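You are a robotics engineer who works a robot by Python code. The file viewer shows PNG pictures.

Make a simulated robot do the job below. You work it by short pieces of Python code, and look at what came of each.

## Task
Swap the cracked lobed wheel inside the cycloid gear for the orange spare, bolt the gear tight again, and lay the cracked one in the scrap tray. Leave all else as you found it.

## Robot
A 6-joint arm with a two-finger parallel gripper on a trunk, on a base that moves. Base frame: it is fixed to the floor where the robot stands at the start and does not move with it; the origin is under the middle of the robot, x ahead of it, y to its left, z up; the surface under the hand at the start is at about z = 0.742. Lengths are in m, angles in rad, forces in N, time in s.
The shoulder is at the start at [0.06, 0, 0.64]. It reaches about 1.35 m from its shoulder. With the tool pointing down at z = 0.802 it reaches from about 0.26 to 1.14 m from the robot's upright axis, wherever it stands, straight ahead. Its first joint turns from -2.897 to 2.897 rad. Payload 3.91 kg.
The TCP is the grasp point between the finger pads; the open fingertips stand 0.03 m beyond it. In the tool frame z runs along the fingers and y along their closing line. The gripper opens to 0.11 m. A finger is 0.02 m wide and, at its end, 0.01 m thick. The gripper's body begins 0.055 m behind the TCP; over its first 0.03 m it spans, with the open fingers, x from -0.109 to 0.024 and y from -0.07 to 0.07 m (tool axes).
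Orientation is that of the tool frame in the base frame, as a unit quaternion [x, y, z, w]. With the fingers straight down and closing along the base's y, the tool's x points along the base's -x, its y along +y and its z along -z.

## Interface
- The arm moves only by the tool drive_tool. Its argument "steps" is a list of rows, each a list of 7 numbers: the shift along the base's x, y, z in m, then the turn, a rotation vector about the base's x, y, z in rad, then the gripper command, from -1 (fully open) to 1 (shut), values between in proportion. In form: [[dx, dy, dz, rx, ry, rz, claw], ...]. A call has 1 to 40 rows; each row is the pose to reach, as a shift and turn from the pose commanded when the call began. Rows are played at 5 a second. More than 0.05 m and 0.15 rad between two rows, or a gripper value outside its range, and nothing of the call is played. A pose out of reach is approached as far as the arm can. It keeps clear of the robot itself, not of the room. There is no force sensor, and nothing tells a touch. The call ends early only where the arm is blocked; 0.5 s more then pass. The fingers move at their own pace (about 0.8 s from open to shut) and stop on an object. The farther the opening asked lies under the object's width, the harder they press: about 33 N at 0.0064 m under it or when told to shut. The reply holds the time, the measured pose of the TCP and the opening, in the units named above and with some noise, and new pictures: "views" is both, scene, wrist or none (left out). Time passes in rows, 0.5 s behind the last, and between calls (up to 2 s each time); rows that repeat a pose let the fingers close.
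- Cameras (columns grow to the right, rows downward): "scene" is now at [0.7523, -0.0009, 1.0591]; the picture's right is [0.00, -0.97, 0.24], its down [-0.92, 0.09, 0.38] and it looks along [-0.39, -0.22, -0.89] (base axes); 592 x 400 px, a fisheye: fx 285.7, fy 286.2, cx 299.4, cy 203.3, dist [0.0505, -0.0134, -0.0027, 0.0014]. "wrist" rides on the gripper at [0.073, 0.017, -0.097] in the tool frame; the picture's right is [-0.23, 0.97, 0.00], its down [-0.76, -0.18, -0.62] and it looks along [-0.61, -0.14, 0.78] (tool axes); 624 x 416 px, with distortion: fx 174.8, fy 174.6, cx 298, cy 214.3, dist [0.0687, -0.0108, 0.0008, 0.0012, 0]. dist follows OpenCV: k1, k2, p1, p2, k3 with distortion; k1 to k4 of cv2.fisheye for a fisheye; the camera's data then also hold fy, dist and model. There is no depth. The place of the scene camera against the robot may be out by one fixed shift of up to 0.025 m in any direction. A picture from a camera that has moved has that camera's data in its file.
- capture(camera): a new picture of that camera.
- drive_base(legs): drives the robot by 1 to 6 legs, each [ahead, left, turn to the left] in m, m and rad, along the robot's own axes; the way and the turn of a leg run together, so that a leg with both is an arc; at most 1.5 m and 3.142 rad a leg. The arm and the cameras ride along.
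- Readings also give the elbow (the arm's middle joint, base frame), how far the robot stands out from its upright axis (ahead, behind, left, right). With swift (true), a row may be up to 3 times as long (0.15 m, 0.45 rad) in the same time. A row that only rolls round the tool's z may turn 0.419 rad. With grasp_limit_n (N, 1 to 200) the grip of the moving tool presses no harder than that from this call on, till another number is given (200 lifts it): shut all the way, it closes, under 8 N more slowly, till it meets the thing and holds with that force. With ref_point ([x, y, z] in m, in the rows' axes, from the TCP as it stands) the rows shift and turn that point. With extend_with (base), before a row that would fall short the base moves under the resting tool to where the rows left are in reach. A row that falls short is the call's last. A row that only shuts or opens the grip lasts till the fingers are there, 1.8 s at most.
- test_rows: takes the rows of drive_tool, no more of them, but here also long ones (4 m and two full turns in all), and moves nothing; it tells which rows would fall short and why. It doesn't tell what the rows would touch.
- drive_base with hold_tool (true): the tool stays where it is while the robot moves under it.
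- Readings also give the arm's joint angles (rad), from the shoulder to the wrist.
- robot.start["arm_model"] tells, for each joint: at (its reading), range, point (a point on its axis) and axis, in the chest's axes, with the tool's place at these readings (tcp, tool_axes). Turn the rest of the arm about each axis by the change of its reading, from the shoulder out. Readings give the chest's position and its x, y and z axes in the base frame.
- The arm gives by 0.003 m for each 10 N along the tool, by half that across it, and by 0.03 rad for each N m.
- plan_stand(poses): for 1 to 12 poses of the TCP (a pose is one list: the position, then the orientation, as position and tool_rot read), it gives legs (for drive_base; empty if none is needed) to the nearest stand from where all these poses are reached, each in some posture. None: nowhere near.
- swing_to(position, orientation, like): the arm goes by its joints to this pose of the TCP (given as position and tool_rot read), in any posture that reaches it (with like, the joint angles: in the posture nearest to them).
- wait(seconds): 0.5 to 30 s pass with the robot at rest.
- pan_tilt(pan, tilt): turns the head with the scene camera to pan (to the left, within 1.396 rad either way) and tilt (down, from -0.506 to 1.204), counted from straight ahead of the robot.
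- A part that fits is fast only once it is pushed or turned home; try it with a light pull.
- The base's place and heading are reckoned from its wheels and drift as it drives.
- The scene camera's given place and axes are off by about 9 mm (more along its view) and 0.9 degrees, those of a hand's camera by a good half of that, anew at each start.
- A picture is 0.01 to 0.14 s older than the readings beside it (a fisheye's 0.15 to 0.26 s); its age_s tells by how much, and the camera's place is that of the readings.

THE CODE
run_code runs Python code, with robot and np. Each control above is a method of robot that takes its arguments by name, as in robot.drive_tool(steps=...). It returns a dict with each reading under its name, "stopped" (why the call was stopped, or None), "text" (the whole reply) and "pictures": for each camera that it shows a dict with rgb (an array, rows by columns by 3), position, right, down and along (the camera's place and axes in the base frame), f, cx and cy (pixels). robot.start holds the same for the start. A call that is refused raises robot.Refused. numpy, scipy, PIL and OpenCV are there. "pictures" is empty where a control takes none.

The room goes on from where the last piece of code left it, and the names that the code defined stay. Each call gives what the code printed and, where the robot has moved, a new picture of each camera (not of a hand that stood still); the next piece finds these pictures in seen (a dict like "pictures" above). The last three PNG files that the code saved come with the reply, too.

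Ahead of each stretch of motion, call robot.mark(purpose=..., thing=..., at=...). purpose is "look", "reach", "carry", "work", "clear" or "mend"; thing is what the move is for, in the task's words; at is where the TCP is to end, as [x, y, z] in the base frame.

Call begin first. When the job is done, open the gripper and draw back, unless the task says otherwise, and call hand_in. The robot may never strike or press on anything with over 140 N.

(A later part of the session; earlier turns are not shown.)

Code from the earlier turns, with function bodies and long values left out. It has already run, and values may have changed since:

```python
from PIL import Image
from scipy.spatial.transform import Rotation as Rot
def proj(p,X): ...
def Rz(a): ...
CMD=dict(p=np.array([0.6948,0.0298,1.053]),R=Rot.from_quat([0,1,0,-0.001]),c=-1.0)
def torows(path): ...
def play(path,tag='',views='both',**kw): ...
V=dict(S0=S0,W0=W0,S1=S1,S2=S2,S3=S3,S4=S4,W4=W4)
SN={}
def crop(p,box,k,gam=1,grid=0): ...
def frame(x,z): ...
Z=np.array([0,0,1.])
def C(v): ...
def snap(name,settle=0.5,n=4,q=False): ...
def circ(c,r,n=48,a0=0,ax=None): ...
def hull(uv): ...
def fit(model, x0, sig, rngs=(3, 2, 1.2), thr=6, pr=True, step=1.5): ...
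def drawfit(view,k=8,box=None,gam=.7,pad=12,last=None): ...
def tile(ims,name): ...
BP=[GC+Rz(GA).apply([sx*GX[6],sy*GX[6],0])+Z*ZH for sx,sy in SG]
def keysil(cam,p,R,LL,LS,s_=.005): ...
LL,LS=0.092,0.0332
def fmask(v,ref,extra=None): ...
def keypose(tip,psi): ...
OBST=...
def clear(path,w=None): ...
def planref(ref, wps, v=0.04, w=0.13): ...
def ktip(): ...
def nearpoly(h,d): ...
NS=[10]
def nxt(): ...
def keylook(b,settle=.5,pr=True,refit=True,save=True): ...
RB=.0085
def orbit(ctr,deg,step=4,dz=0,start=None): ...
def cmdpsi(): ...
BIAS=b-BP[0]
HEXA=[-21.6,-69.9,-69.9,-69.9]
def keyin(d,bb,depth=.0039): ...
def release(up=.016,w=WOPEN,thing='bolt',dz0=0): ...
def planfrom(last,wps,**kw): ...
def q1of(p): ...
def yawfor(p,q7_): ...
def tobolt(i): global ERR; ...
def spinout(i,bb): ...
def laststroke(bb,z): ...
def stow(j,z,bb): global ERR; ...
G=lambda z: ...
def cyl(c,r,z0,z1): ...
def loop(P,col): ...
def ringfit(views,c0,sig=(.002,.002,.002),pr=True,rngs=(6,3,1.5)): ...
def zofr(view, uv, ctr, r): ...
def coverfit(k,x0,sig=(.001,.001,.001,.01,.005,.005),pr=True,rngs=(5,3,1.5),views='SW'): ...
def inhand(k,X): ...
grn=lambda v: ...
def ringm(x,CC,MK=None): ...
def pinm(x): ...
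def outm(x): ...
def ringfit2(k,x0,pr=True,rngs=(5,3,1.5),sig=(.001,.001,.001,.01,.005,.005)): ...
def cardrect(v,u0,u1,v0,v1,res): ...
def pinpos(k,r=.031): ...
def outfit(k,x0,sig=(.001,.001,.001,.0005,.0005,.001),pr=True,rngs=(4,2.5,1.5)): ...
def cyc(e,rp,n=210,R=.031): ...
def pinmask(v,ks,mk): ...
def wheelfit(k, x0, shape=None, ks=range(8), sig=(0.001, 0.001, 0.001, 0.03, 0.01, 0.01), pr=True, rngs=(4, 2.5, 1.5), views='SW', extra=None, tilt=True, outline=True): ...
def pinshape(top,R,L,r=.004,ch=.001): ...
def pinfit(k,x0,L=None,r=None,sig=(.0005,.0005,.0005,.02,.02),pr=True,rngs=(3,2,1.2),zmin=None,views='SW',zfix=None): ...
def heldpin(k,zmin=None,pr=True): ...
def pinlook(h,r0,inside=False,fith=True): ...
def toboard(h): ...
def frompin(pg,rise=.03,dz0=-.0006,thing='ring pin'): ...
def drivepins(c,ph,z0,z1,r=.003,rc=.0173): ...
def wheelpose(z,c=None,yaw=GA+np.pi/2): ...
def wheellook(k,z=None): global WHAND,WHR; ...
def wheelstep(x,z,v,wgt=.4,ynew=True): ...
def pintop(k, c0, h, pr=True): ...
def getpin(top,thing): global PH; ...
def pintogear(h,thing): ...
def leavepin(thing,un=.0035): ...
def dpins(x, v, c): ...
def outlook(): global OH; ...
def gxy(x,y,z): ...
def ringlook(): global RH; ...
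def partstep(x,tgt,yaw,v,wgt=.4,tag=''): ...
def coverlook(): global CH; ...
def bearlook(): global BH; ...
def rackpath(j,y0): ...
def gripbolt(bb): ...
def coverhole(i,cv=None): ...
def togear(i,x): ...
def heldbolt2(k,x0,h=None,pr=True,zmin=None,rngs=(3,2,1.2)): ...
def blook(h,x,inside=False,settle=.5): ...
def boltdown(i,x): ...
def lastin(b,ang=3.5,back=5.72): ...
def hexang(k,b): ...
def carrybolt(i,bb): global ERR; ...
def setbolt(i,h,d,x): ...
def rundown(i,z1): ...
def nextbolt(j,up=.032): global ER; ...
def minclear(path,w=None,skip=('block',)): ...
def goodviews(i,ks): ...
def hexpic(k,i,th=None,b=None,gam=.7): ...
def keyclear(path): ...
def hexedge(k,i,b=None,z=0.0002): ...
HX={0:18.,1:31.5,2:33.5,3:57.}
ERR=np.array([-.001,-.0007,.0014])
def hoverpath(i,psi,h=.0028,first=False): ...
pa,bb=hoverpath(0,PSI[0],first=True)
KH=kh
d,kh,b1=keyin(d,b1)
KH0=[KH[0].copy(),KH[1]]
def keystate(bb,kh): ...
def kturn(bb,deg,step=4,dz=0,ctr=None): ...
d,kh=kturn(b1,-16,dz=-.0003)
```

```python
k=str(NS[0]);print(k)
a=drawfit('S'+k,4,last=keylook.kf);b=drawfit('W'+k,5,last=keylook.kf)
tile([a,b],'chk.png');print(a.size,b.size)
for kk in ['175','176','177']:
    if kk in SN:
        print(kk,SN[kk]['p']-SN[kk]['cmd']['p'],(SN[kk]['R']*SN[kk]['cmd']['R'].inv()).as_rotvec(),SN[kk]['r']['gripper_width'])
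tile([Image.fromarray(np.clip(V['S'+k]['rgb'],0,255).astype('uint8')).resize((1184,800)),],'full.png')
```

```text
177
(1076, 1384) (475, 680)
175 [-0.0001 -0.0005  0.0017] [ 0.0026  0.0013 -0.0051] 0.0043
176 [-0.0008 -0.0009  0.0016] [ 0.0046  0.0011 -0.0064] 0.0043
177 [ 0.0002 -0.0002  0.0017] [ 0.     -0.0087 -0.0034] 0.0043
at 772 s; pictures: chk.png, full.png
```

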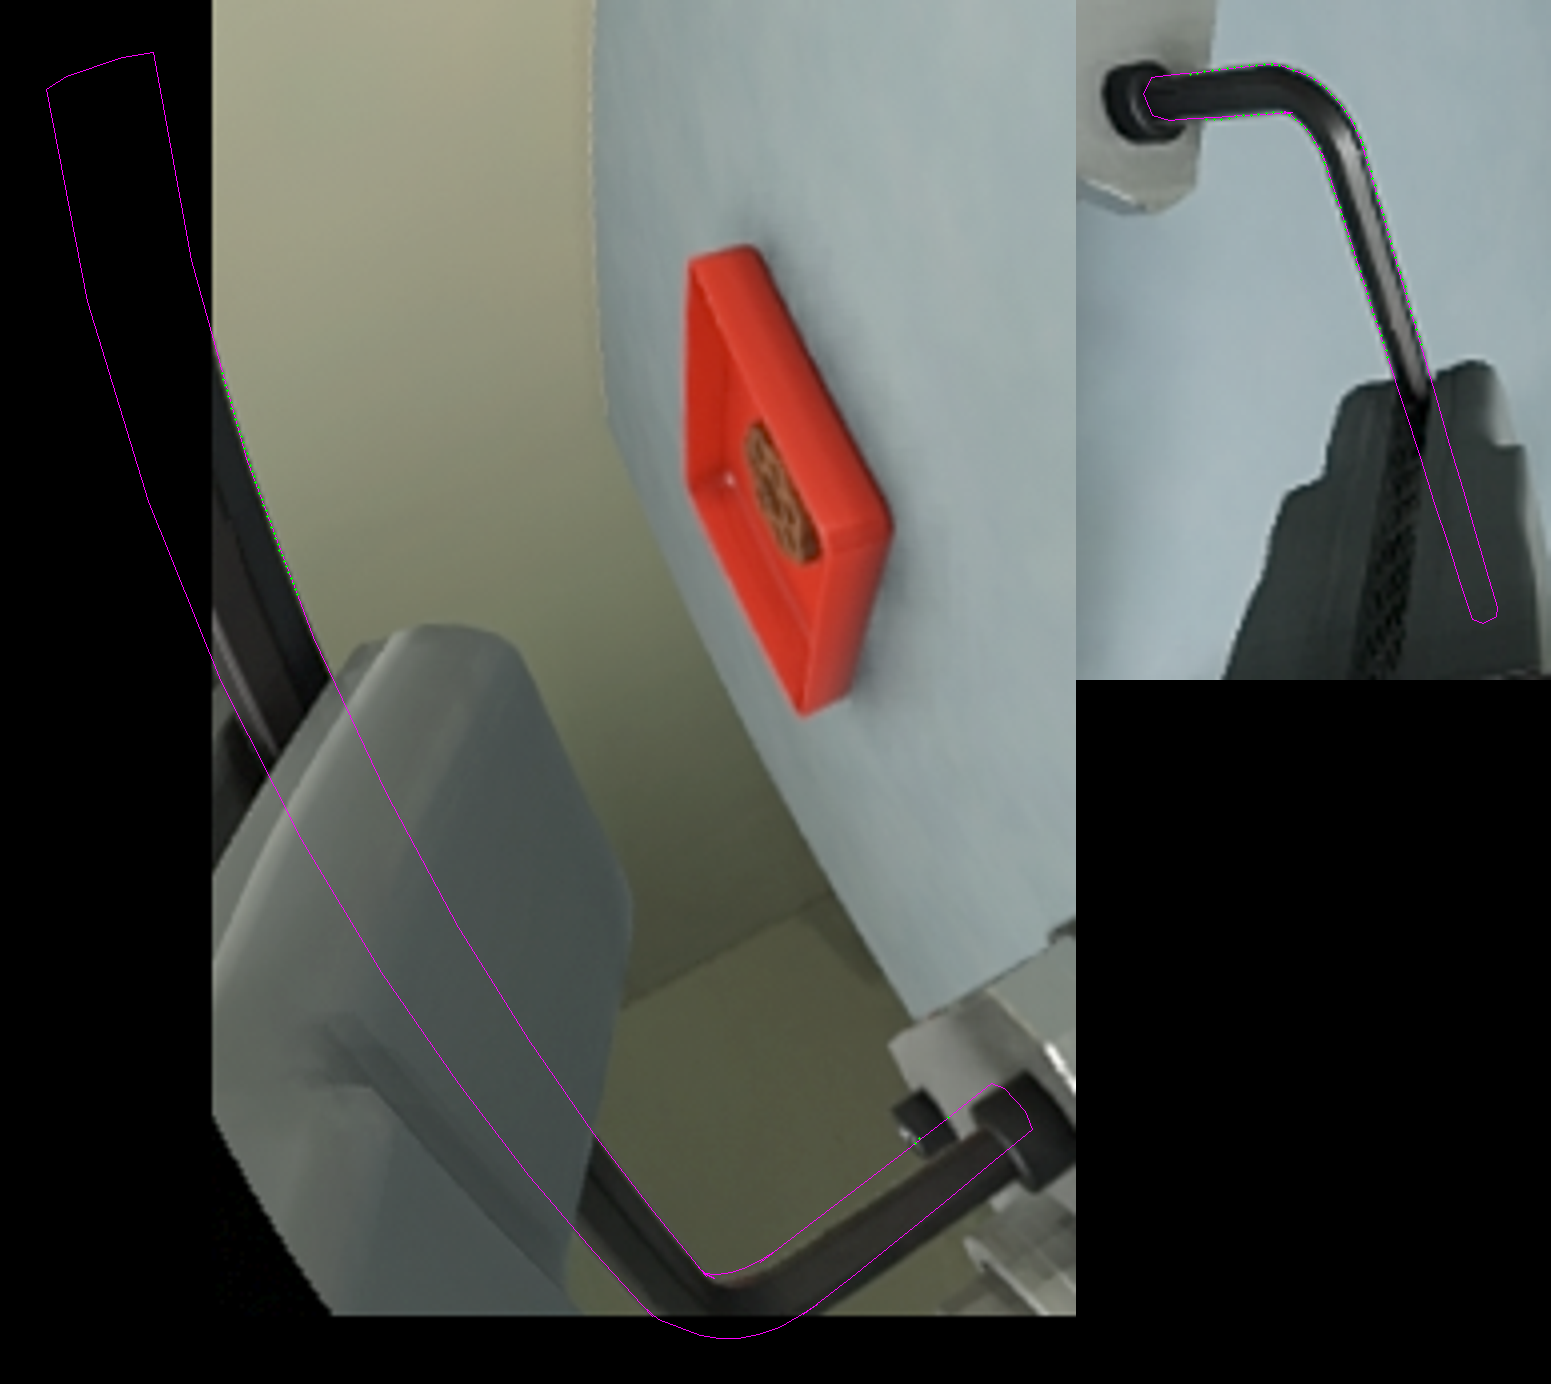

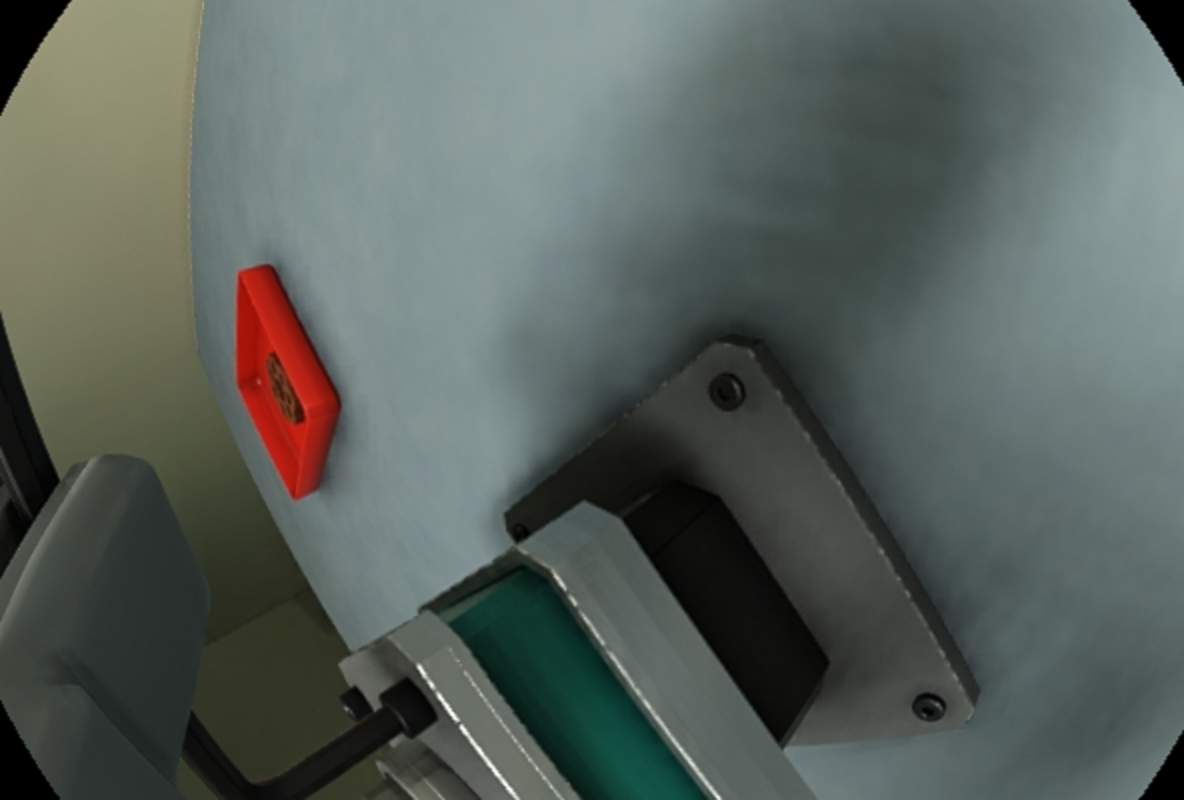

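```python
def keyfit2(k,b,depth=.0036,pr=True,rngs=(6,3,2,1.2)):
    # key in a socket: tip xy near b; params: tip shift(3), tilt about tip (2), psi
    p,R=SN[k]['p'],SN[k]['R'];CC={v+k:C(v+k) for v in 'SW'};ref=b
    MK={v:fmask(v,ref,nearpoly(hull(proj(c,np.r_[circ(b,.005),circ(b-Z*.006,.005)])),2)) for v,c in CC.items()}
    IM={v:60*np.log(V[v]['rgb'].astype(float)+12) for v in CC}
    B0=R*KH[1];g=p+R.apply(KH[0]+KH[1].apply([.052,0,0]));tip0=np.r_[b[:2],(p+R.apply(ktip()))[2]]
    ps0=np.arctan2(*(g-tip0)[1::-1]);B0=frame([np.cos(ps0),np.sin(ps0),0],-Z)
    def pose(x):
        B=Rot.from_rotvec(x[3:])*B0;return tip0+x[:3]-B.apply([0,0,LS]),B
    def bend(c,a,B):
        t=np.linspace(0,np.pi/2,9);rb=RB;cen=np.c_[rb-rb*np.sin(t),0*t,rb-rb*np.cos(t)];nr=np.c_[-np.sin(t),0*t,-np.cos(t)];h=np.arange(6)*np.pi/3;r=.00475/np.sqrt(3)
        P=cen[:,None]+nr[:,None]*(r*np.cos(h))[None,:,None]+np.array([0,1,0])*(r*np.sin(h))[None,:,None]
        uv=proj(c,a+B.apply(P.reshape(-1,3))).reshape(-1,6,2);ax=uv.mean(1);d=np.gradient(ax,axis=0);n=np.c_[d[:,1],-d[:,0]];o=((uv-ax[:,None])*n[:,None]).sum(2);j=np.arange(9)
        return [uv[j,o.argmax(1)],uv[j,o.argmin(1)][::-1]]
    def m(x):
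        a,B=pose(x)
        return [dict(view=v,uv=u,pol=1,closed=False,mask=MK[v],thr=3,img=IM[v]) for v,c in CC.items() for u in keysil(c,a,B,LL,LS,.00475)+bend(c,a,B)]
    x=fit(m,np.zeros(6),(.0003,.0003,.0005,.02,.02,.02),rngs=rngs,pr=False);a,B=pose(x)
    if pr: print('  key2',(x*1e3).round(2),[len(q) for q in fit.last[1]],'tip-bolt',((tip0+x[:3]-b)*1e3).round(2))
    return [R.inv().apply(a-p),R.inv()*B]
for k in ['176','177']:
    kh=keyfit2(k,b1);ns=NS[0];NS[0]=int(k);cm=dict(CMD);CMD.update(SN[k]['cmd']);keystate(b1,kh);CMD.update(cm);NS[0]=ns
a=drawfit('S'+k,3,box=(0,140,260,400));b=drawfit('W'+k,5)
tile([a,b],'chk.png')
```

```text
key2 [ 0.02  0.19  0.17 17.16  0.86  5.96] [29, 57, 0, 0, 59, 23, 10, 18] tip-bolt [ 0.02  0.19 -3.62]
  >> cmd psi -42.0 key psi -42.4 lag -0.4 | tcp lag tang -0.05 rad 0.26 z 0.24 mm | yaw lag -6.4 mrad | grip pt [ 0.3   0.03 24.45] tilt tang 12 rad 0 mrad
  key2 [-0.15  0.13  0.67 19.72 -1.2  17.43] [38, 66, 0, 0, 59, 24, 11, 19] tip-bolt [-0.15  0.13 -3.7 ]
  >> cmd psi -58.0 key psi -56.2 lag 1.8 | tcp lag tang 1.32 rad 0.22 z 0.30 mm | yaw lag -3.4 mrad | grip pt [ 0.42  0.11 24.86] tilt tang 12 rad 0 mrad
at 772 s; pictures: chk.png
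```

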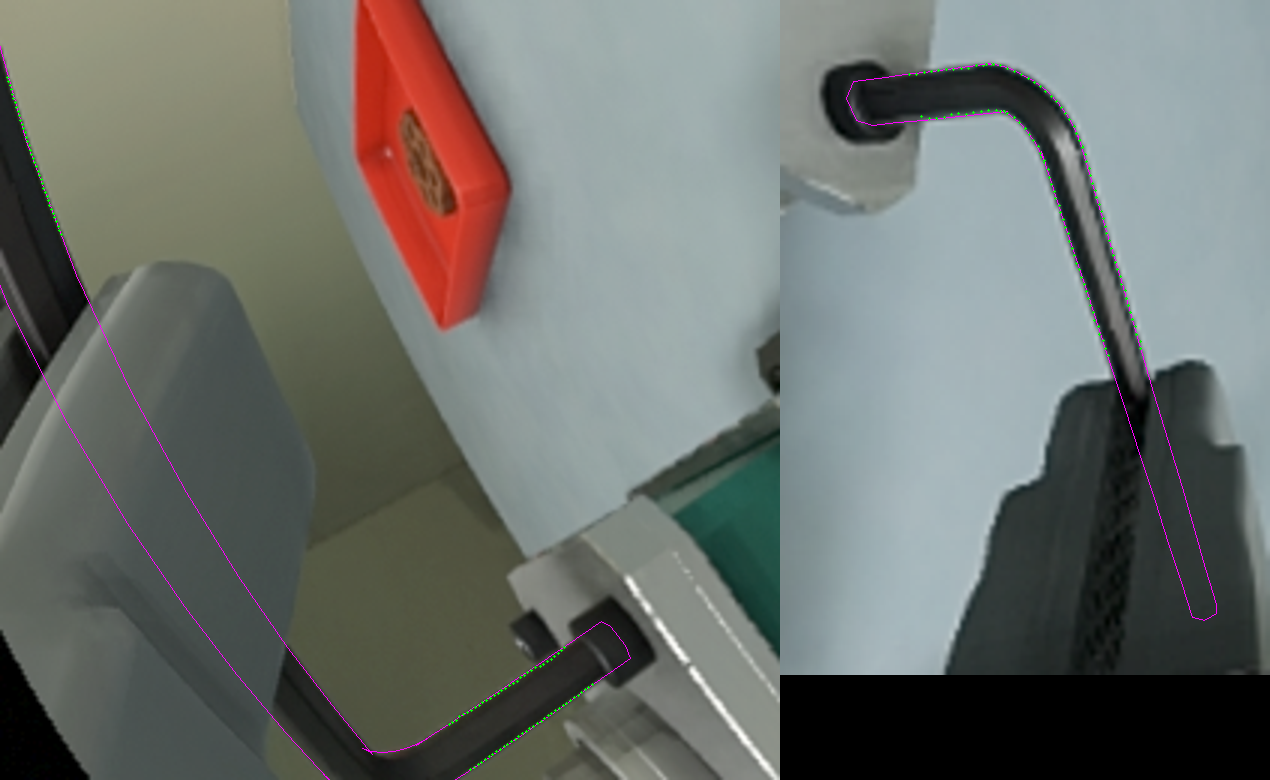

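```python
def klook(bb,settle=.5):
    k=nxt();snap(k,settle);kh=keyfit2(k,bb);klook.kf=fit.last;ps=keystate(bb,kh)
    ims=[]
    for v,h,z in(('S'+k,50,5),('W'+k,25,10)):
        u=proj(C(v),bb+Z*.003)[0].astype(int);ims.append(crop(V[v],(u[0]-h,u[1]-h,u[0]+h,u[1]+h),z,.6))
    tile(ims,'k%s.png'%k);return kh,ps
def kturn(bb,deg,step=4,dz=0,ctr=None):
    ctr=CMD['p']+CMD['R'].apply(ktip()) if ctr is None else ctr
    pa=orbit(ctr,deg,step,dz=dz);clear(pa,.005)
    robot.mark(purpose='work',thing='tighten the bolt with the hex key',at=list(pa[-1][0]))
    play(pa,'turn',views=None);return klook(bb)
kh,ps=kturn(b1,-10,step=3.4)
```

```text
{}
217 turn t 772.8 pos [0.5371, -0.18, 0.8858] rot [0.484, 0.715, 0.418, 0.284] w 0.0043 stopped None
   err [ 0.001  -0.0002  0.0025] [ 0.0016 -0.0051 -0.0012] q [0.674, -0.246, 0.0, 2.354, 1.318, 0.899, -0.312]
178 t 773.3 true [ 0.5367 -0.1805  0.8842] err mm [ 0.63 -0.71  0.97] mrad [ 4.2 -5.5 -3.5] w 0.0043 [0.674, -0.246, 0.0, 2.354, 1.316, 0.899, -0.311]
  key2 [-0.24  0.1   0.94 31.84 -2.78 27.33] [45, 74, 0, 3, 59, 23, 11, 19] tip-bolt [-0.24  0.1  -3.84]
  >> cmd psi -68.0 key psi -65.5 lag 2.6 | tcp lag tang 1.48 rad 0.70 z -0.43 mm | yaw lag -3.5 mrad | grip pt [ 0.51  0.21 25.14] tilt tang 15 rad 0 mrad
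at 773 s; pictures: scene, wrist, k178.png
```

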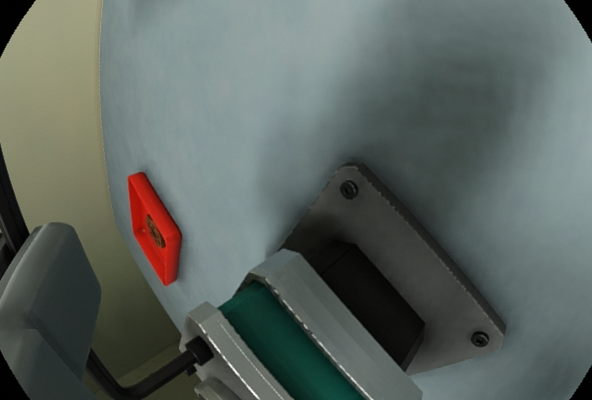

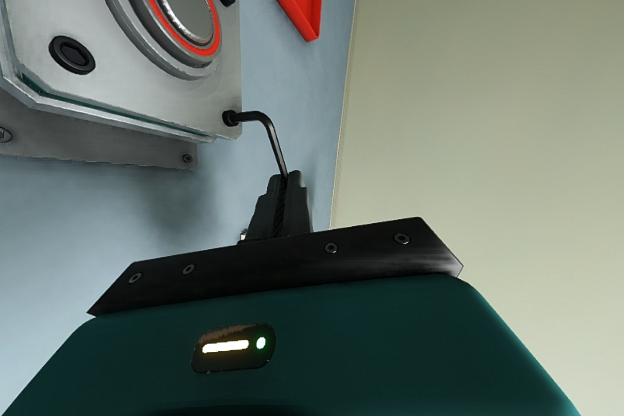

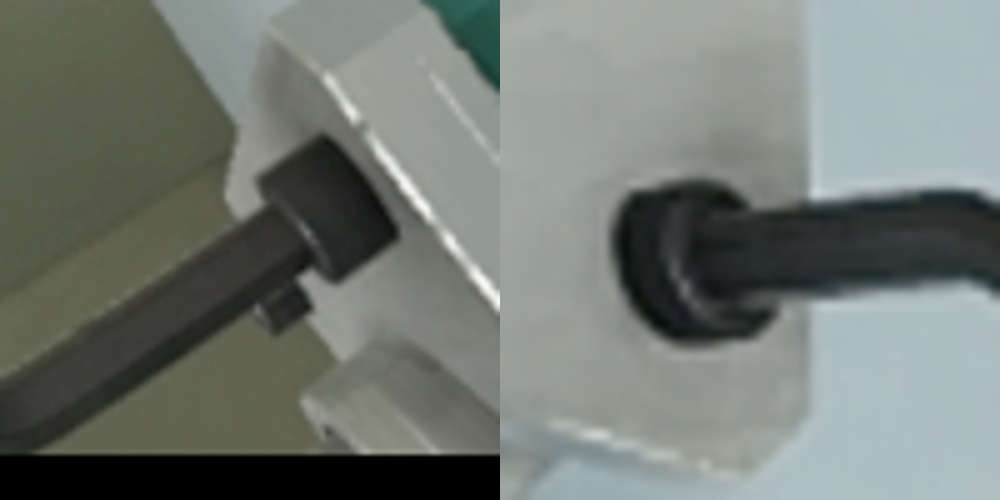

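```python
kh,ps=kturn(b1,-12,step=4)
```

```text
{}
218 turn t 774.5 pos [0.5255, -0.1774, 0.8844] rot [0.554, 0.662, 0.384, 0.328] w 0.0043 stopped None
   err [0.0012 0.0012 0.0011] [-0.0067 -0.0062  0.0005] q [0.627, -0.321, 0.0, 2.41, 1.381, 0.686, -0.225]
179 t 775.0 true [ 0.5259 -0.1793  0.8844] err mm [ 1.63 -0.72  1.07] mrad [-5.1 -6.7 -1.4] w 0.0043 [0.627, -0.321, 0.0, 2.41, 1.379, 0.686, -0.223]
  key2 [ -0.27   0.14   1.38  34.67 -13.04  36.41] [56, 77, 1, 7, 58, 23, 11, 19] tip-bolt [-0.27  0.14 -3.74]
  >> cmd psi -80.0 key psi -75.8 lag 4.3 | tcp lag tang 2.54 rad 0.67 z -0.33 mm | yaw lag -1.4 mrad | grip pt [ 0.53  0.23 25.42] tilt tang 21 rad -0 mrad
at 775 s; pictures: scene, wrist, k179.png
```

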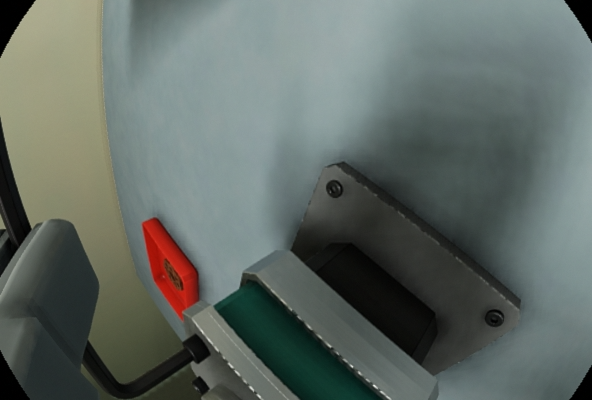

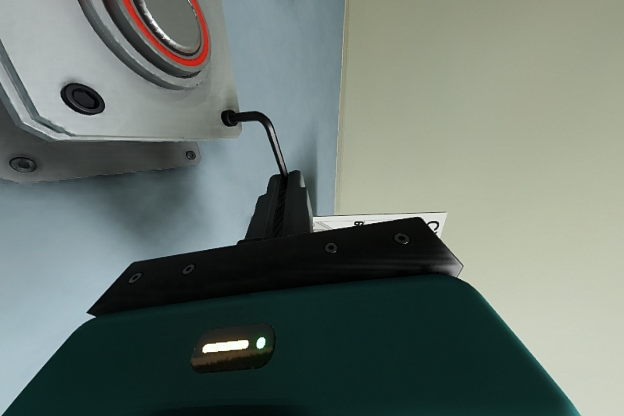

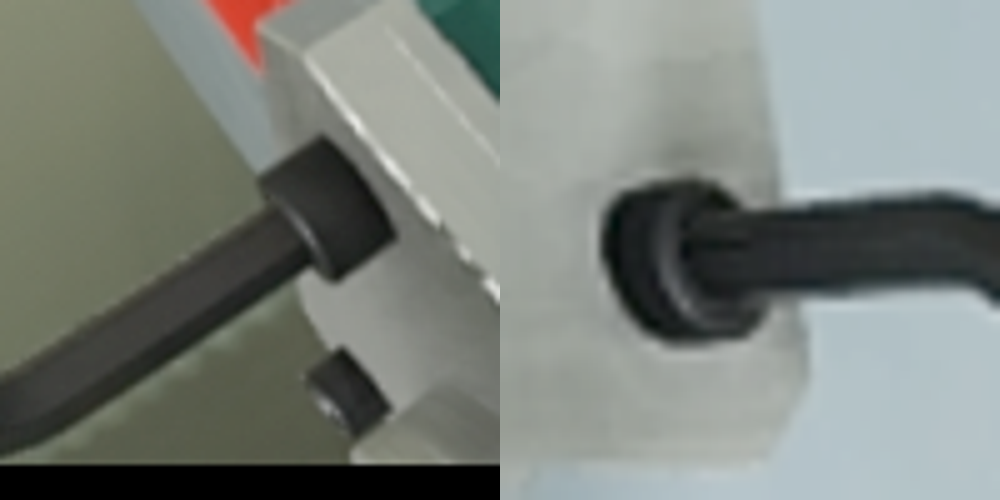

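```python
import os,glob
print(sorted(glob.glob('*card*')))
cardp=np.array([.64,-.48,.80])
best=[]
for v in V:
    try:
        c=C(v);d=cardp-c['position'];u=proj(c,cardp)[0];h,w=V[v]['rgb'].shape[:2]
        if d@np.array(c['along'])>0 and 40<u[0]<w-40 and 40<u[1]<h-40: best.append((np.linalg.norm(d)/c['f'],v,u.round()))
    except Exception as e: pass
best.sort(key=lambda t:t[0]);print(best[:20])
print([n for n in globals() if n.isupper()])
```

```text
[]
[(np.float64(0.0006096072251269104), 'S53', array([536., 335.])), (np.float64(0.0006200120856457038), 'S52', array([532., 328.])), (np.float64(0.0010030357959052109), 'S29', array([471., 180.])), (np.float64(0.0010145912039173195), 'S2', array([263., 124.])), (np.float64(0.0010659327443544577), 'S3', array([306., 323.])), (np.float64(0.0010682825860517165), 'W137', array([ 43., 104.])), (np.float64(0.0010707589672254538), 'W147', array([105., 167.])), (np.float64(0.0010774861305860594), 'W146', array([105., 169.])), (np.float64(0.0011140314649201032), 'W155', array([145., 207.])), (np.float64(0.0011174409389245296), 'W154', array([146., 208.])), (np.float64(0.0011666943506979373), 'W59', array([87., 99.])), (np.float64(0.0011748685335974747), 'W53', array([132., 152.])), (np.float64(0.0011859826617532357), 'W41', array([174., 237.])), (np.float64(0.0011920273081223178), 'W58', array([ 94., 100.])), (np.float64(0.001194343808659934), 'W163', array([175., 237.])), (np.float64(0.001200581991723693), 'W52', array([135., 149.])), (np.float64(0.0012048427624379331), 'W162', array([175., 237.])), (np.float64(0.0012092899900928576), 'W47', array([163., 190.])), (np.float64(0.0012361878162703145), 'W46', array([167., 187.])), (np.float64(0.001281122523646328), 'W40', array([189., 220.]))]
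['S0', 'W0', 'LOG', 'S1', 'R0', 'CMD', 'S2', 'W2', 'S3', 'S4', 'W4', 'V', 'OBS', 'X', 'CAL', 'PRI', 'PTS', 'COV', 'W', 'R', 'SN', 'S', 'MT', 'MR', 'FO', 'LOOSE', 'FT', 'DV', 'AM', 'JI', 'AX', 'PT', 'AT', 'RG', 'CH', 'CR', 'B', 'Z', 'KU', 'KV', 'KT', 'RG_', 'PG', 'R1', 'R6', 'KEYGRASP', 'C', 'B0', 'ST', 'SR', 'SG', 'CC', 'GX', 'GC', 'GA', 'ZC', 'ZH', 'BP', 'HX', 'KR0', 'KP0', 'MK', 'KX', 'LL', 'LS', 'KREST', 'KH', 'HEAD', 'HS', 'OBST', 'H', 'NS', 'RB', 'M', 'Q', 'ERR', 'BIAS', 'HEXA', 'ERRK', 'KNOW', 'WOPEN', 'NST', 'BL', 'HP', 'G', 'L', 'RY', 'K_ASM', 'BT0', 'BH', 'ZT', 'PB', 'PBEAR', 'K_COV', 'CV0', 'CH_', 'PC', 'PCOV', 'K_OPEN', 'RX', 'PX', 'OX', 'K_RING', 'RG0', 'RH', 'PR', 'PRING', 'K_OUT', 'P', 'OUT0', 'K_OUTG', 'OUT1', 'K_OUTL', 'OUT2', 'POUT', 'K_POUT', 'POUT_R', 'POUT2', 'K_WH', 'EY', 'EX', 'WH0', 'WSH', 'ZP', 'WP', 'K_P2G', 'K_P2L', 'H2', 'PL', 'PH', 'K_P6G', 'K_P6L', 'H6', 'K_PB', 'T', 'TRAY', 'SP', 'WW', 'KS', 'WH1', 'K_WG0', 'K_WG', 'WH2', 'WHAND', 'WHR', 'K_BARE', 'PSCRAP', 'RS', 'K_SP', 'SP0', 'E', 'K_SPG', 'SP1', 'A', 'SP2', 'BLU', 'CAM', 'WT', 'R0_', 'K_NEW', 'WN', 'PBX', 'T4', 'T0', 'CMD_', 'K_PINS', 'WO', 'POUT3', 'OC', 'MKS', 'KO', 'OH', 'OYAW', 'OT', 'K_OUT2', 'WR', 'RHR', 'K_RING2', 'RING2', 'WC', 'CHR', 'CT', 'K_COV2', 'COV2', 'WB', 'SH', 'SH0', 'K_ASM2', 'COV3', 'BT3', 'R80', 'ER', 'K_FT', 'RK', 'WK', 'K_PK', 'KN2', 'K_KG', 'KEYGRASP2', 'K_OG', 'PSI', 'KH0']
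at 775 s; pictures: none, as the robot has not moved
```

```python
ims=[]
for v in ['S2','S3','S29']:
    u=proj(C(v),cardp)[0].astype(int);ims.append(crop(V[v],(u[0]-100,u[1]-100,u[0]+100,u[1]+100),3,1))
tile(ims,'card1.png')
ims=[]
for v in ['W147','W155','W41']:
    u=proj(C(v),cardp)[0].astype(int);ims.append(crop(V[v],(u[0]-100,u[1]-100,u[0]+100,u[1]+100),3,1))
tile(ims,'card2.png')
print(HEXA,HX)
```

```text
[-21.6, np.float64(-11.092109658236227), np.float64(-11.156643754937148), np.float64(-10.44545846748285)] {0: 18.0, 1: 31.5, 2: 33.5, 3: 57.0}
at 775 s; pictures: card1.png, card2.png
```

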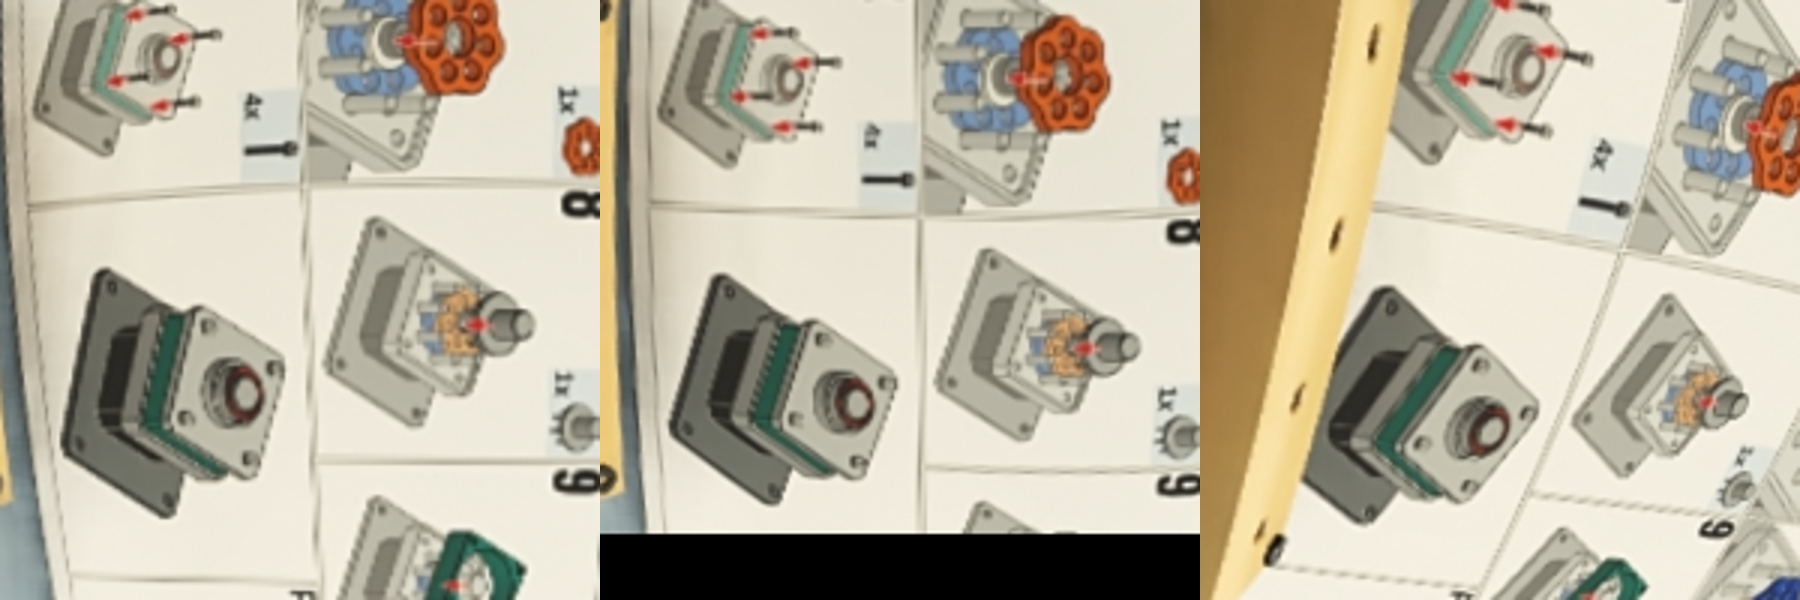

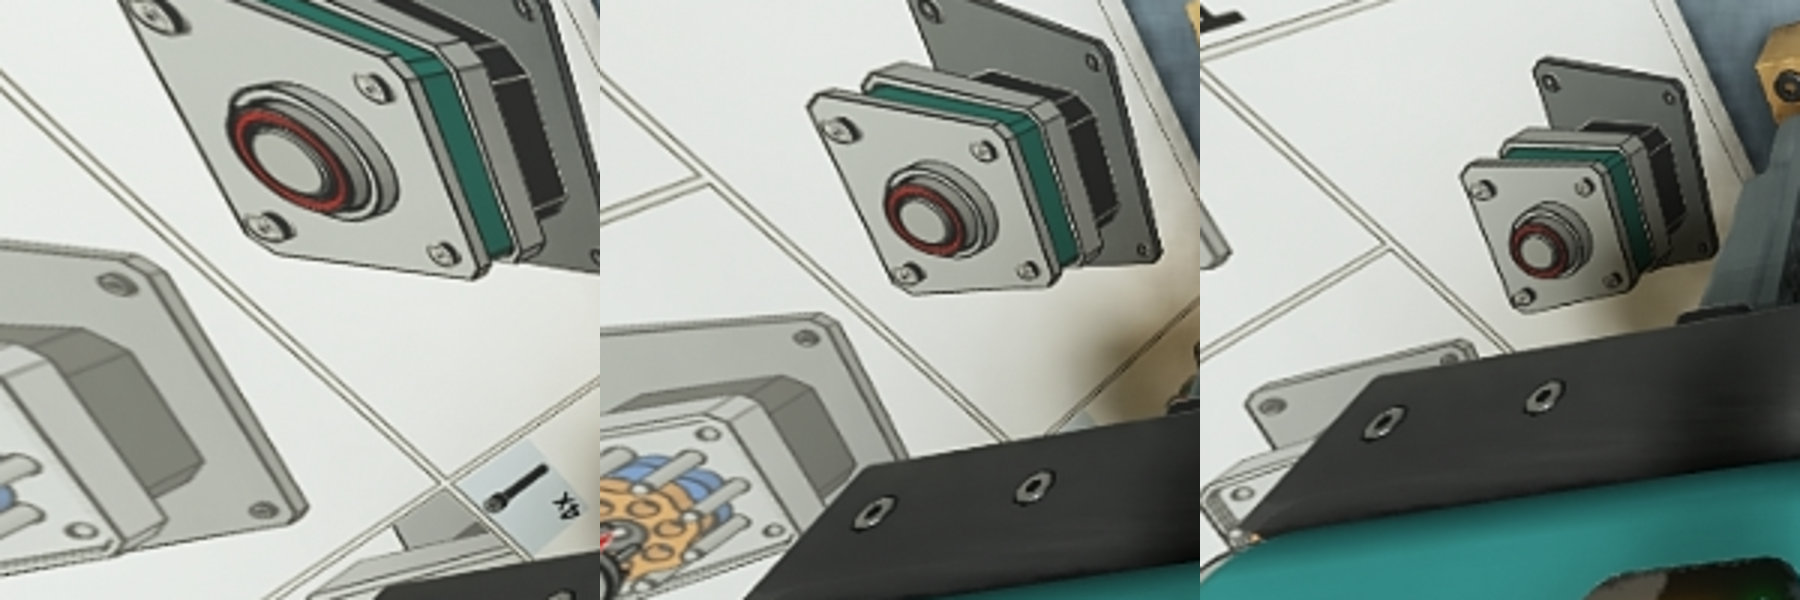

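```python
tile([crop(V['S2'],(0,0,592,400),2,1)],'card1.png')
tile([crop(V['S29'],(0,0,592,400),2,1)],'card2.png')
for k in SN:
    try: n=int(k)
    except: continue
    if 7<=n<=32:
        s=SN[k];ex=(s['cmd']['R']*KH[1]).apply([1,0,0]);t=np.array([-ex[1],ex[0],0]);e=s['p']-s['cmd']['p']-ERR
        tip=s['cmd']['p']+s['cmd']['R'].apply(ktip());i=np.argmin([np.linalg.norm(tip-b) for b in BP])
        print(k,'t',s['r']['t'],'bolt',i,'d %.0f'%(np.linalg.norm(tip-BP[i])*1e3),'psi %.1f'%np.degrees(np.arctan2(ex[1],ex[0])),'lag %.2f'%(e@t*1e3),'rot about key %.1f'%((s['R']*s['cmd']['R'].inv()).as_rotvec()@ex*1e3),s['r']['gripper_width'])
for k in ['174','175','176','177','178','179']:
        s=SN[k];ex=(s['cmd']['R']*KH[1]).apply([1,0,0]);t=np.array([-ex[1],ex[0],0]);e=s['p']-s['cmd']['p']-ERR
        print(k,'psi %.1f'%np.degrees(np.arctan2(ex[1],ex[0])),'lag %.2f'%(e@t*1e3),'rot about key %.1f'%((s['R']*s['cmd']['R'].inv()).as_rotvec()@ex*1e3))
```

```text
7 t 20.1 bolt 3 d 362 psi 79.7 lag 0.36 rot about key -1.7 0.0043
8 t 25.8 bolt 3 d 64 psi -10.3 lag -0.21 rot about key -1.5 0.0043
9 t 25.8 bolt 3 d 64 psi -10.3 lag -0.21 rot about key -1.5 0.0043
10 t 33.4 bolt 0 d 6 psi -69.5 lag 0.12 rot about key 2.6 0.0043
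11 t 35.4 bolt 0 d 1 psi -69.5 lag -0.16 rot about key 2.6 0.0043
12 t 36.5 bolt 0 d 2 psi -69.5 lag -0.80 rot about key 2.6 0.0043
13 t 37.4 bolt 0 d 1 psi -69.5 lag -0.55 rot about key 2.6 0.0043
14 t 39.0 bolt 0 d 5 psi -69.5 lag 0.28 rot about key 3.8 0.0043
15 t 40.8 bolt 0 d 5 psi -57.5 lag -0.77 rot about key 1.6 0.0043
16 t 42.9 bolt 0 d 5 psi -39.5 lag -0.69 rot about key 1.4 0.0043
17 t 45.1 bolt 0 d 5 psi -20.5 lag -0.79 rot about key 3.0 0.0043
18 t 47.4 bolt 0 d 17 psi -20.5 lag 0.33 rot about key 0.6 0.0043
19 t 51.9 bolt 1 d 3 psi -68.8 lag -0.35 rot about key 1.8 0.0043
20 t 53.9 bolt 1 d 4 psi -68.8 lag 0.62 rot about key 0.1 0.0043
21 t 56.0 bolt 1 d 5 psi -63.8 lag 0.04 rot about key -2.1 0.0043
22 t 59.0 bolt 1 d 5 psi -9.8 lag -0.51 rot about key 6.5 0.0043
23 t 63.6 bolt 2 d 3 psi -68.6 lag 1.53 rot about key -3.3 0.0043
24 t 65.3 bolt 2 d 4 psi -68.6 lag 0.77 rot about key -2.6 0.0043
25 t 68.5 bolt 2 d 4 psi -8.6 lag -0.50 rot about key 1.6 0.0043
26 t 73.0 bolt 3 d 4 psi -67.3 lag 0.57 rot about key -1.3 0.0043
27 t 74.8 bolt 3 d 4 psi -67.3 lag 0.20 rot about key 0.8 0.0043
28 t 77.9 bolt 3 d 4 psi -7.3 lag 0.18 rot about key 1.8 0.0043
29 t 84.3 bolt 3 d 361 psi 78.4 lag 0.33 rot about key 3.1 0.0043
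30 t 90.8 bolt 3 d 357 psi 78.1 lag 0.15 rot about key 2.5 0.0112
31 t 97.7 bolt 2 d 22 psi -110.3 lag -0.37 rot about key -1.2 0.0185
32 t 100.5 bolt 1 d 39 psi 179.8 lag -1.37 rot about key -1.8 0.0185
174 psi -10.3 lag 1.25 rot about key -2.4
175 psi -42.0 lag 0.76 rot about key 1.2
176 psi -42.0 lag -0.06 rot about key 2.7
177 psi -58.0 lag 1.32 rot about key 7.4
178 psi -68.0 lag 1.51 rot about key 6.7
179 psi -80.0 lag 2.58 rot about key 5.7
at 775 s; pictures: card1.png, card2.png
```

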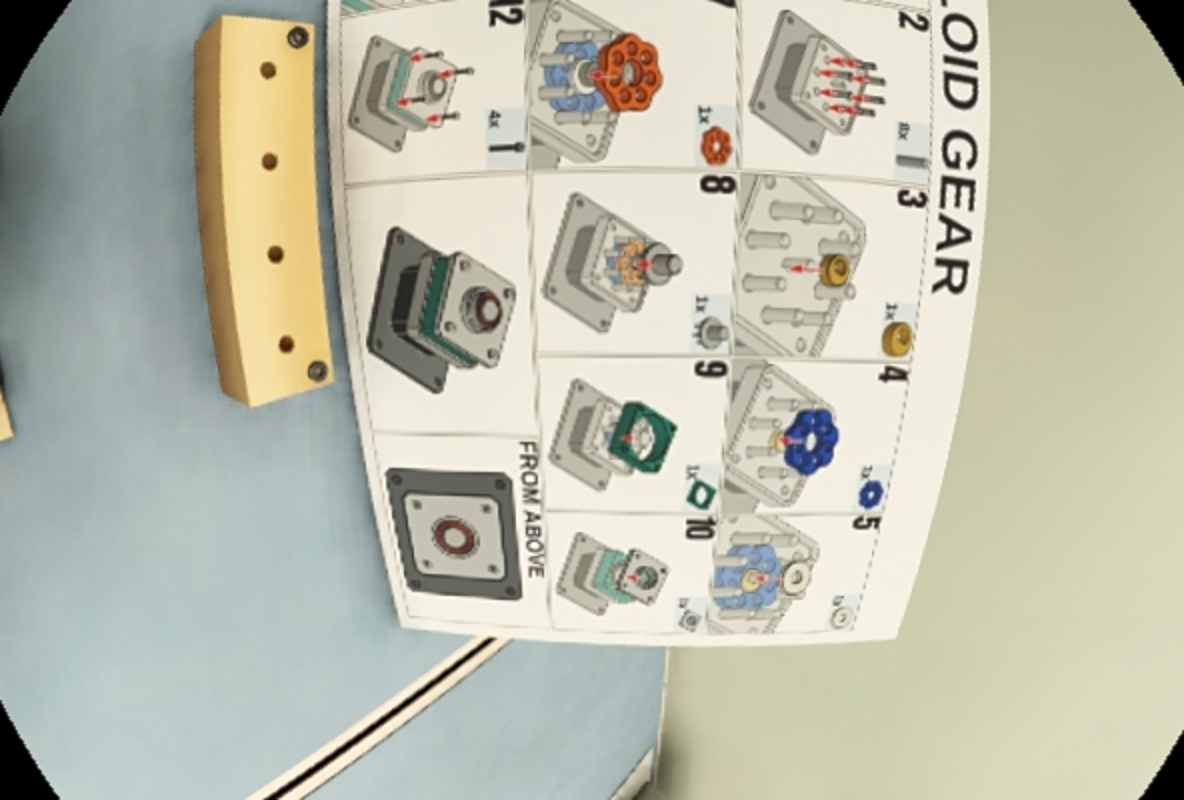

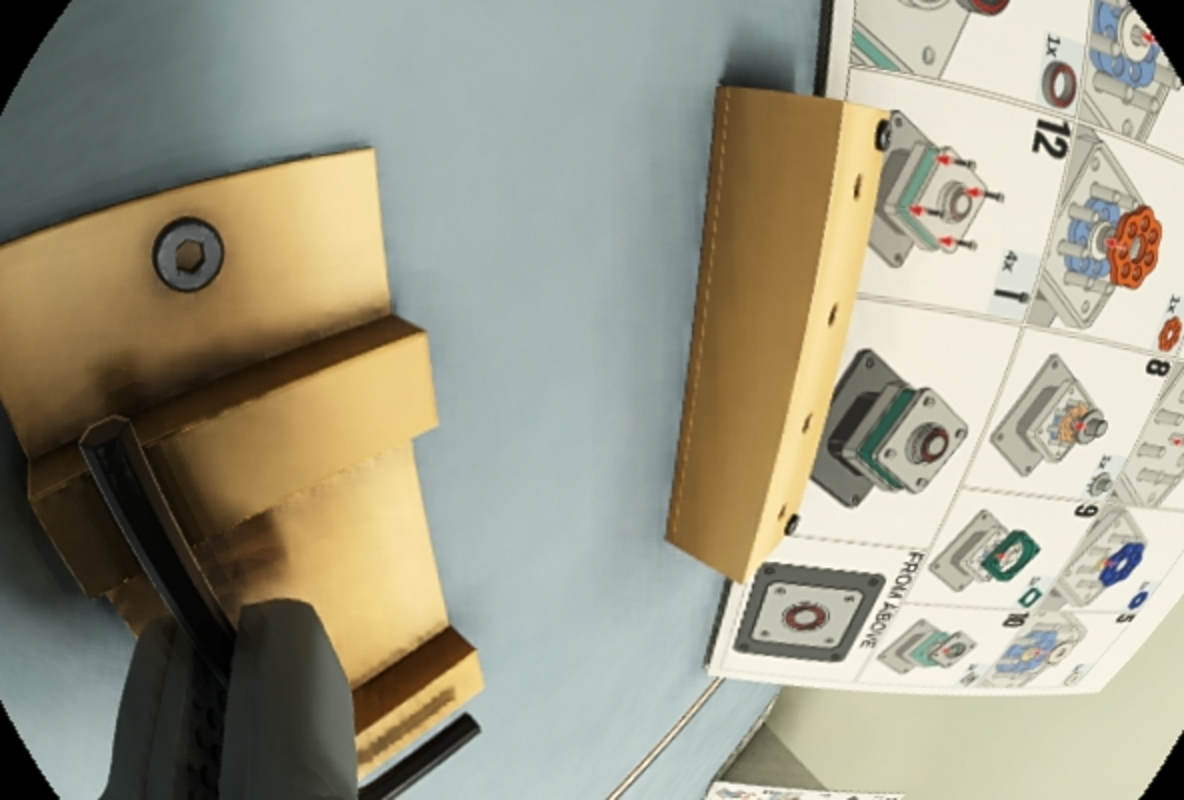

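```python
ctr=CMD['p']+CMD['R'].apply(ktip());pa=orbit(ctr,-11,3.7);clear(pa,.005);print(minclear(pa) if 0 else '')
r=robot.test_rows(steps=torows(pa));print(r['text'][:300])
kh,ps=kturn(b1,-11,step=3.7)
```

```text
{}

every row is in reach
{}
219 turn t 776.2 pos [0.5144, -0.1756, 0.8847] rot [0.616, 0.606, 0.349, 0.363] w 0.0043 stopped None
   err [ 0.0004 -0.0003  0.0014] [-0.0089 -0.0013 -0.0018] q [0.557, -0.386, 0.0, 2.452, 1.407, 0.463, -0.106]
180 t 776.7 true [ 0.5146 -0.1761  0.8853] err mm [ 0.67 -0.78  2.03] mrad [-8.3 -3.7 -1.5] w 0.0043 [0.557, -0.387, 0.0, 2.452, 1.405, 0.463, -0.105]
  key2 [ -0.5    0.19   0.74  20.01 -15.44  45.75] [65, 76, 1, 9, 59, 23, 11, 19] tip-bolt [-0.5   0.19 -3.57]
  >> cmd psi -91.0 key psi -87.2 lag 3.9 | tcp lag tang 1.66 rad 0.15 z 0.63 mm | yaw lag -1.5 mrad | grip pt [ 0.59  0.28 25.81] tilt tang 16 rad -0 mrad
at 777 s; pictures: scene, wrist, k180.png
```

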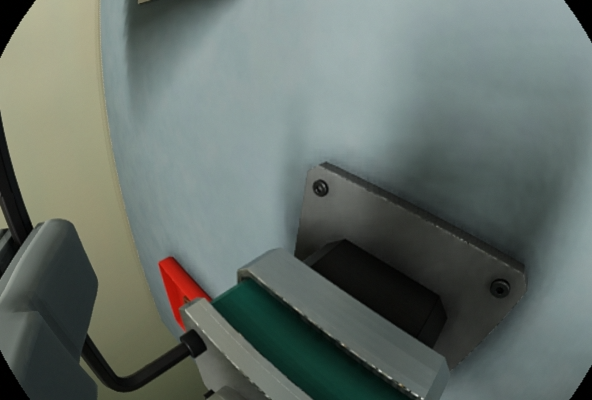

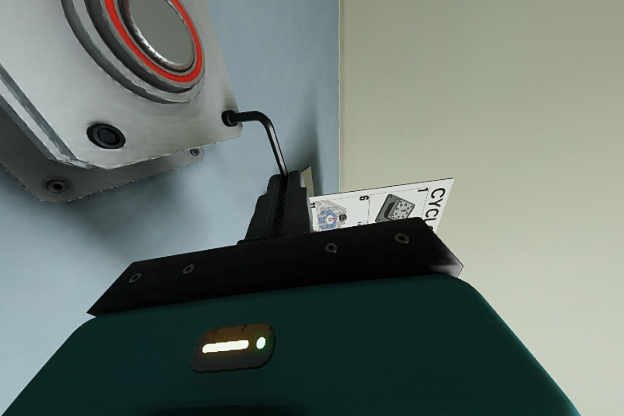

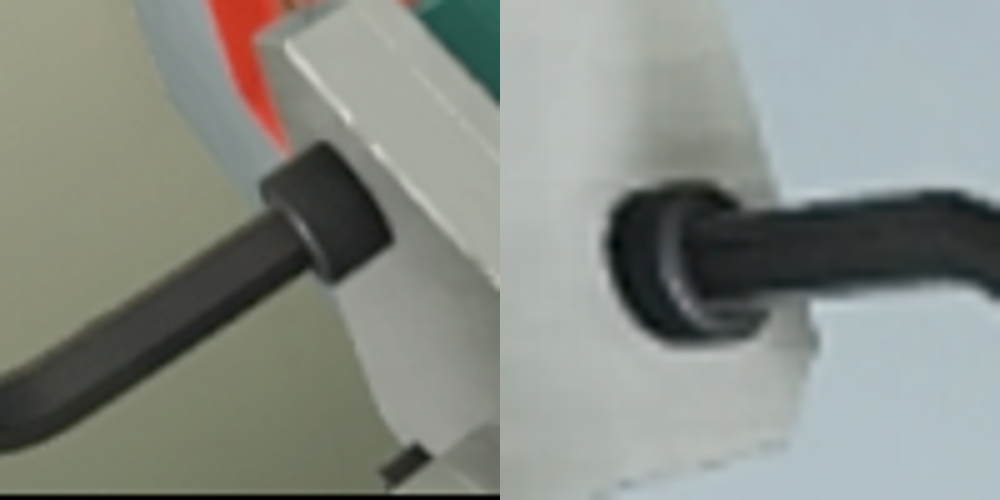

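```python
print('kh',kh[0]*1e3,(kh[1]*KH0[1].inv()).as_rotvec()*1e3,'KH0',KH0[0]*1e3)
KH=kh
def hover2(i,psi,bprev,psprev,h=.0028):
    # unload in the socket, lift out, go over to bolt i
    bb=BP[i]+BIAS;p1,R1=keypose(bb,np.radians(psi));k=str(NS[0])
    tip=SN[k]['p']+SN[k]['R'].apply(ktip());cur=np.r_[bprev[:2],tip[2]]-ERR
    R0_=Rz(np.radians(psprev+1.5-cmdpsi()))*CMD['R']
    wp=[(cur,R0_,None,.003,.045),(cur,None,None),(np.r_[cur[:2],bb[2]+.004],None,None,.004),(np.r_[cur[:2],bb[2]+.022],None,None,.012),(bb-ERR+Z*.024,R1,None,.025,.12)]
    wp+=[(bb-ERR+Z*.009,None,None,.013),(bb-ERR+Z*h,None,None,.004)]
    pa=planref(ktip(),wp);clear(pa,.005);keyclear(pa[5:-3]);return pa,bb
for i,psi in((2,-26.5),(2,33.5),(3,-3)):
    pa,bb=hover2(i,psi,b1,ps);print(i,psi,len(pa),robot.test_rows(steps=torows(pa))['text'][:200])
print(OBST)
```

```text
kh [52.4358 -0.2184 21.8656] [-11.5151  70.4875 -14.456 ] KH0 [52.2792  0.2163 24.1305]
{('fingers', 'gear'): 27, ('fingers', 'hub'): 7, ('fingers', 'b1'): 27}
key {'gear': 19, 'hub': 8, 'pins': 27, 'b0': 13, 'b2': 15}
2 -26.5 20 every row is in reach
{('fingers', 'gear'): 28, ('fingers', 'hub'): 20, ('fingers', 'b1'): 28, ('body', 'gear'): 22, ('body', 'hub'): 28, ('body', 'b0'): 22}
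key {'gear': 19, 'hub': 8, 'pins': 27, 'b0': 13, 'b2': 15}
2 33.5 29 every row is in reach
{('fingers', 'gear'): 27, ('fingers', 'hub'): 10, ('fingers', 'b0'): 22}
key {'gear': 19, 'hub': 11, 'pins': 27, 'b0': 13, 'b3': 15}
3 -3 24 every row is in reach
{'card': (array([ 0.6428, -0.484 ,  0.8766]), Rotation.from_matrix(array([[-0.1494,  0.4946, -0.8562],
                            [-0.9888, -0.0786,  0.1272],
                            [-0.0044,  0.8656,  0.5008]])), array([0.2097, 0.15  , 0.003 ])), 'gear': (array([ 0.5084, -0.0846,  0.79  ]), Rotation.from_matrix(array([[ 0.9851,  0.1718,  0.    ],
                            [-0.1718,  0.9851, -0.    ],
                            [-0.    ,  0.    ,  1.    ]])), array([0.047 , 0.047 , 0.0485])), 'hub': (array([ 0.5084, -0.0846,  0.83  ]), Rotation.from_matrix(array([[ 0.9851,  0.1718,  0.    ],
                            [-0.1718,  0.9851, -0.    ],
                            [-0.    ,  0.    ,  1.    ]])), array([0.023, 0.023, 0.028])), 'table': (array([0.8, 0. , 0.7]), Rotation.from_matrix(array([[1., 0., 0.],
                            [0., 1., 0.],
                            [0., 0., 1.]])), array([0.5  , 1.   , 0.042])), 'block': (array([ 0.529 , -0.4331,  0.7589]), Rotation.from_matrix(array([[ 0.9851,  0.1718,  0.    ],
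                            [-0.1718,  0.9851, -0.    ],
                            [-0.    ,  0.    ,  1.    ]])), array([0.02 , 0.076, 0.017])), 'pins': (array([ 0.5084, -0.0846,  0.815 ]), Rotation.from_matrix(array([[ 0.9851,  0.1718,  0.    ],
                            [-0.1718,  0.9851, -0.    ],
                            [-0.    ,  0.    ,  1.    ]])), array([0.035 , 0.035 , 0.0155])), 'tray': (array([0.7787, 0.1251, 0.753 ]), Rotation.from_matrix(array([[ 0.9851,  0.1718,  0.    ],
                            [-0.1718,  0.9851, -0.    ],
                            [-0.    ,  0.    ,  1.    ]])), array([0.06 , 0.081, 0.011])), 'b0': (array([ 0.5357, -0.1234,  0.8408]), Rotation.from_matrix(array([[1., 0., 0.],
                            [0., 1., 0.],
                            [0., 0., 1.]])), array([0.005, 0.005, 0.003])), 'b1': (array([ 0.5473, -0.0573,  0.8408]), Rotation.from_matrix(array([[1., 0., 0.],
                            [0., 1., 0.],
                            [0., 0., 1.]])), array([0.005, 0.005, 0.003])), 'b2': (array([ 0.4811, -0.0457,  0.8408]), Rotation.from_matrix(array([[1., 0., 0.],
                            [0., 1., 0.],
                            [0., 0., 1.]])), array([0.005, 0.005, 0.003])), 'b3': (array([ 0.4696, -0.1119,  0.8408]), Rotation.from_matrix(array([[1., 0., 0.],
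                            [0., 1., 0.],
                            [0., 0., 1.]])), array([0.005, 0.005, 0.003]))}
at 777 s; pictures: scene, wrist
```

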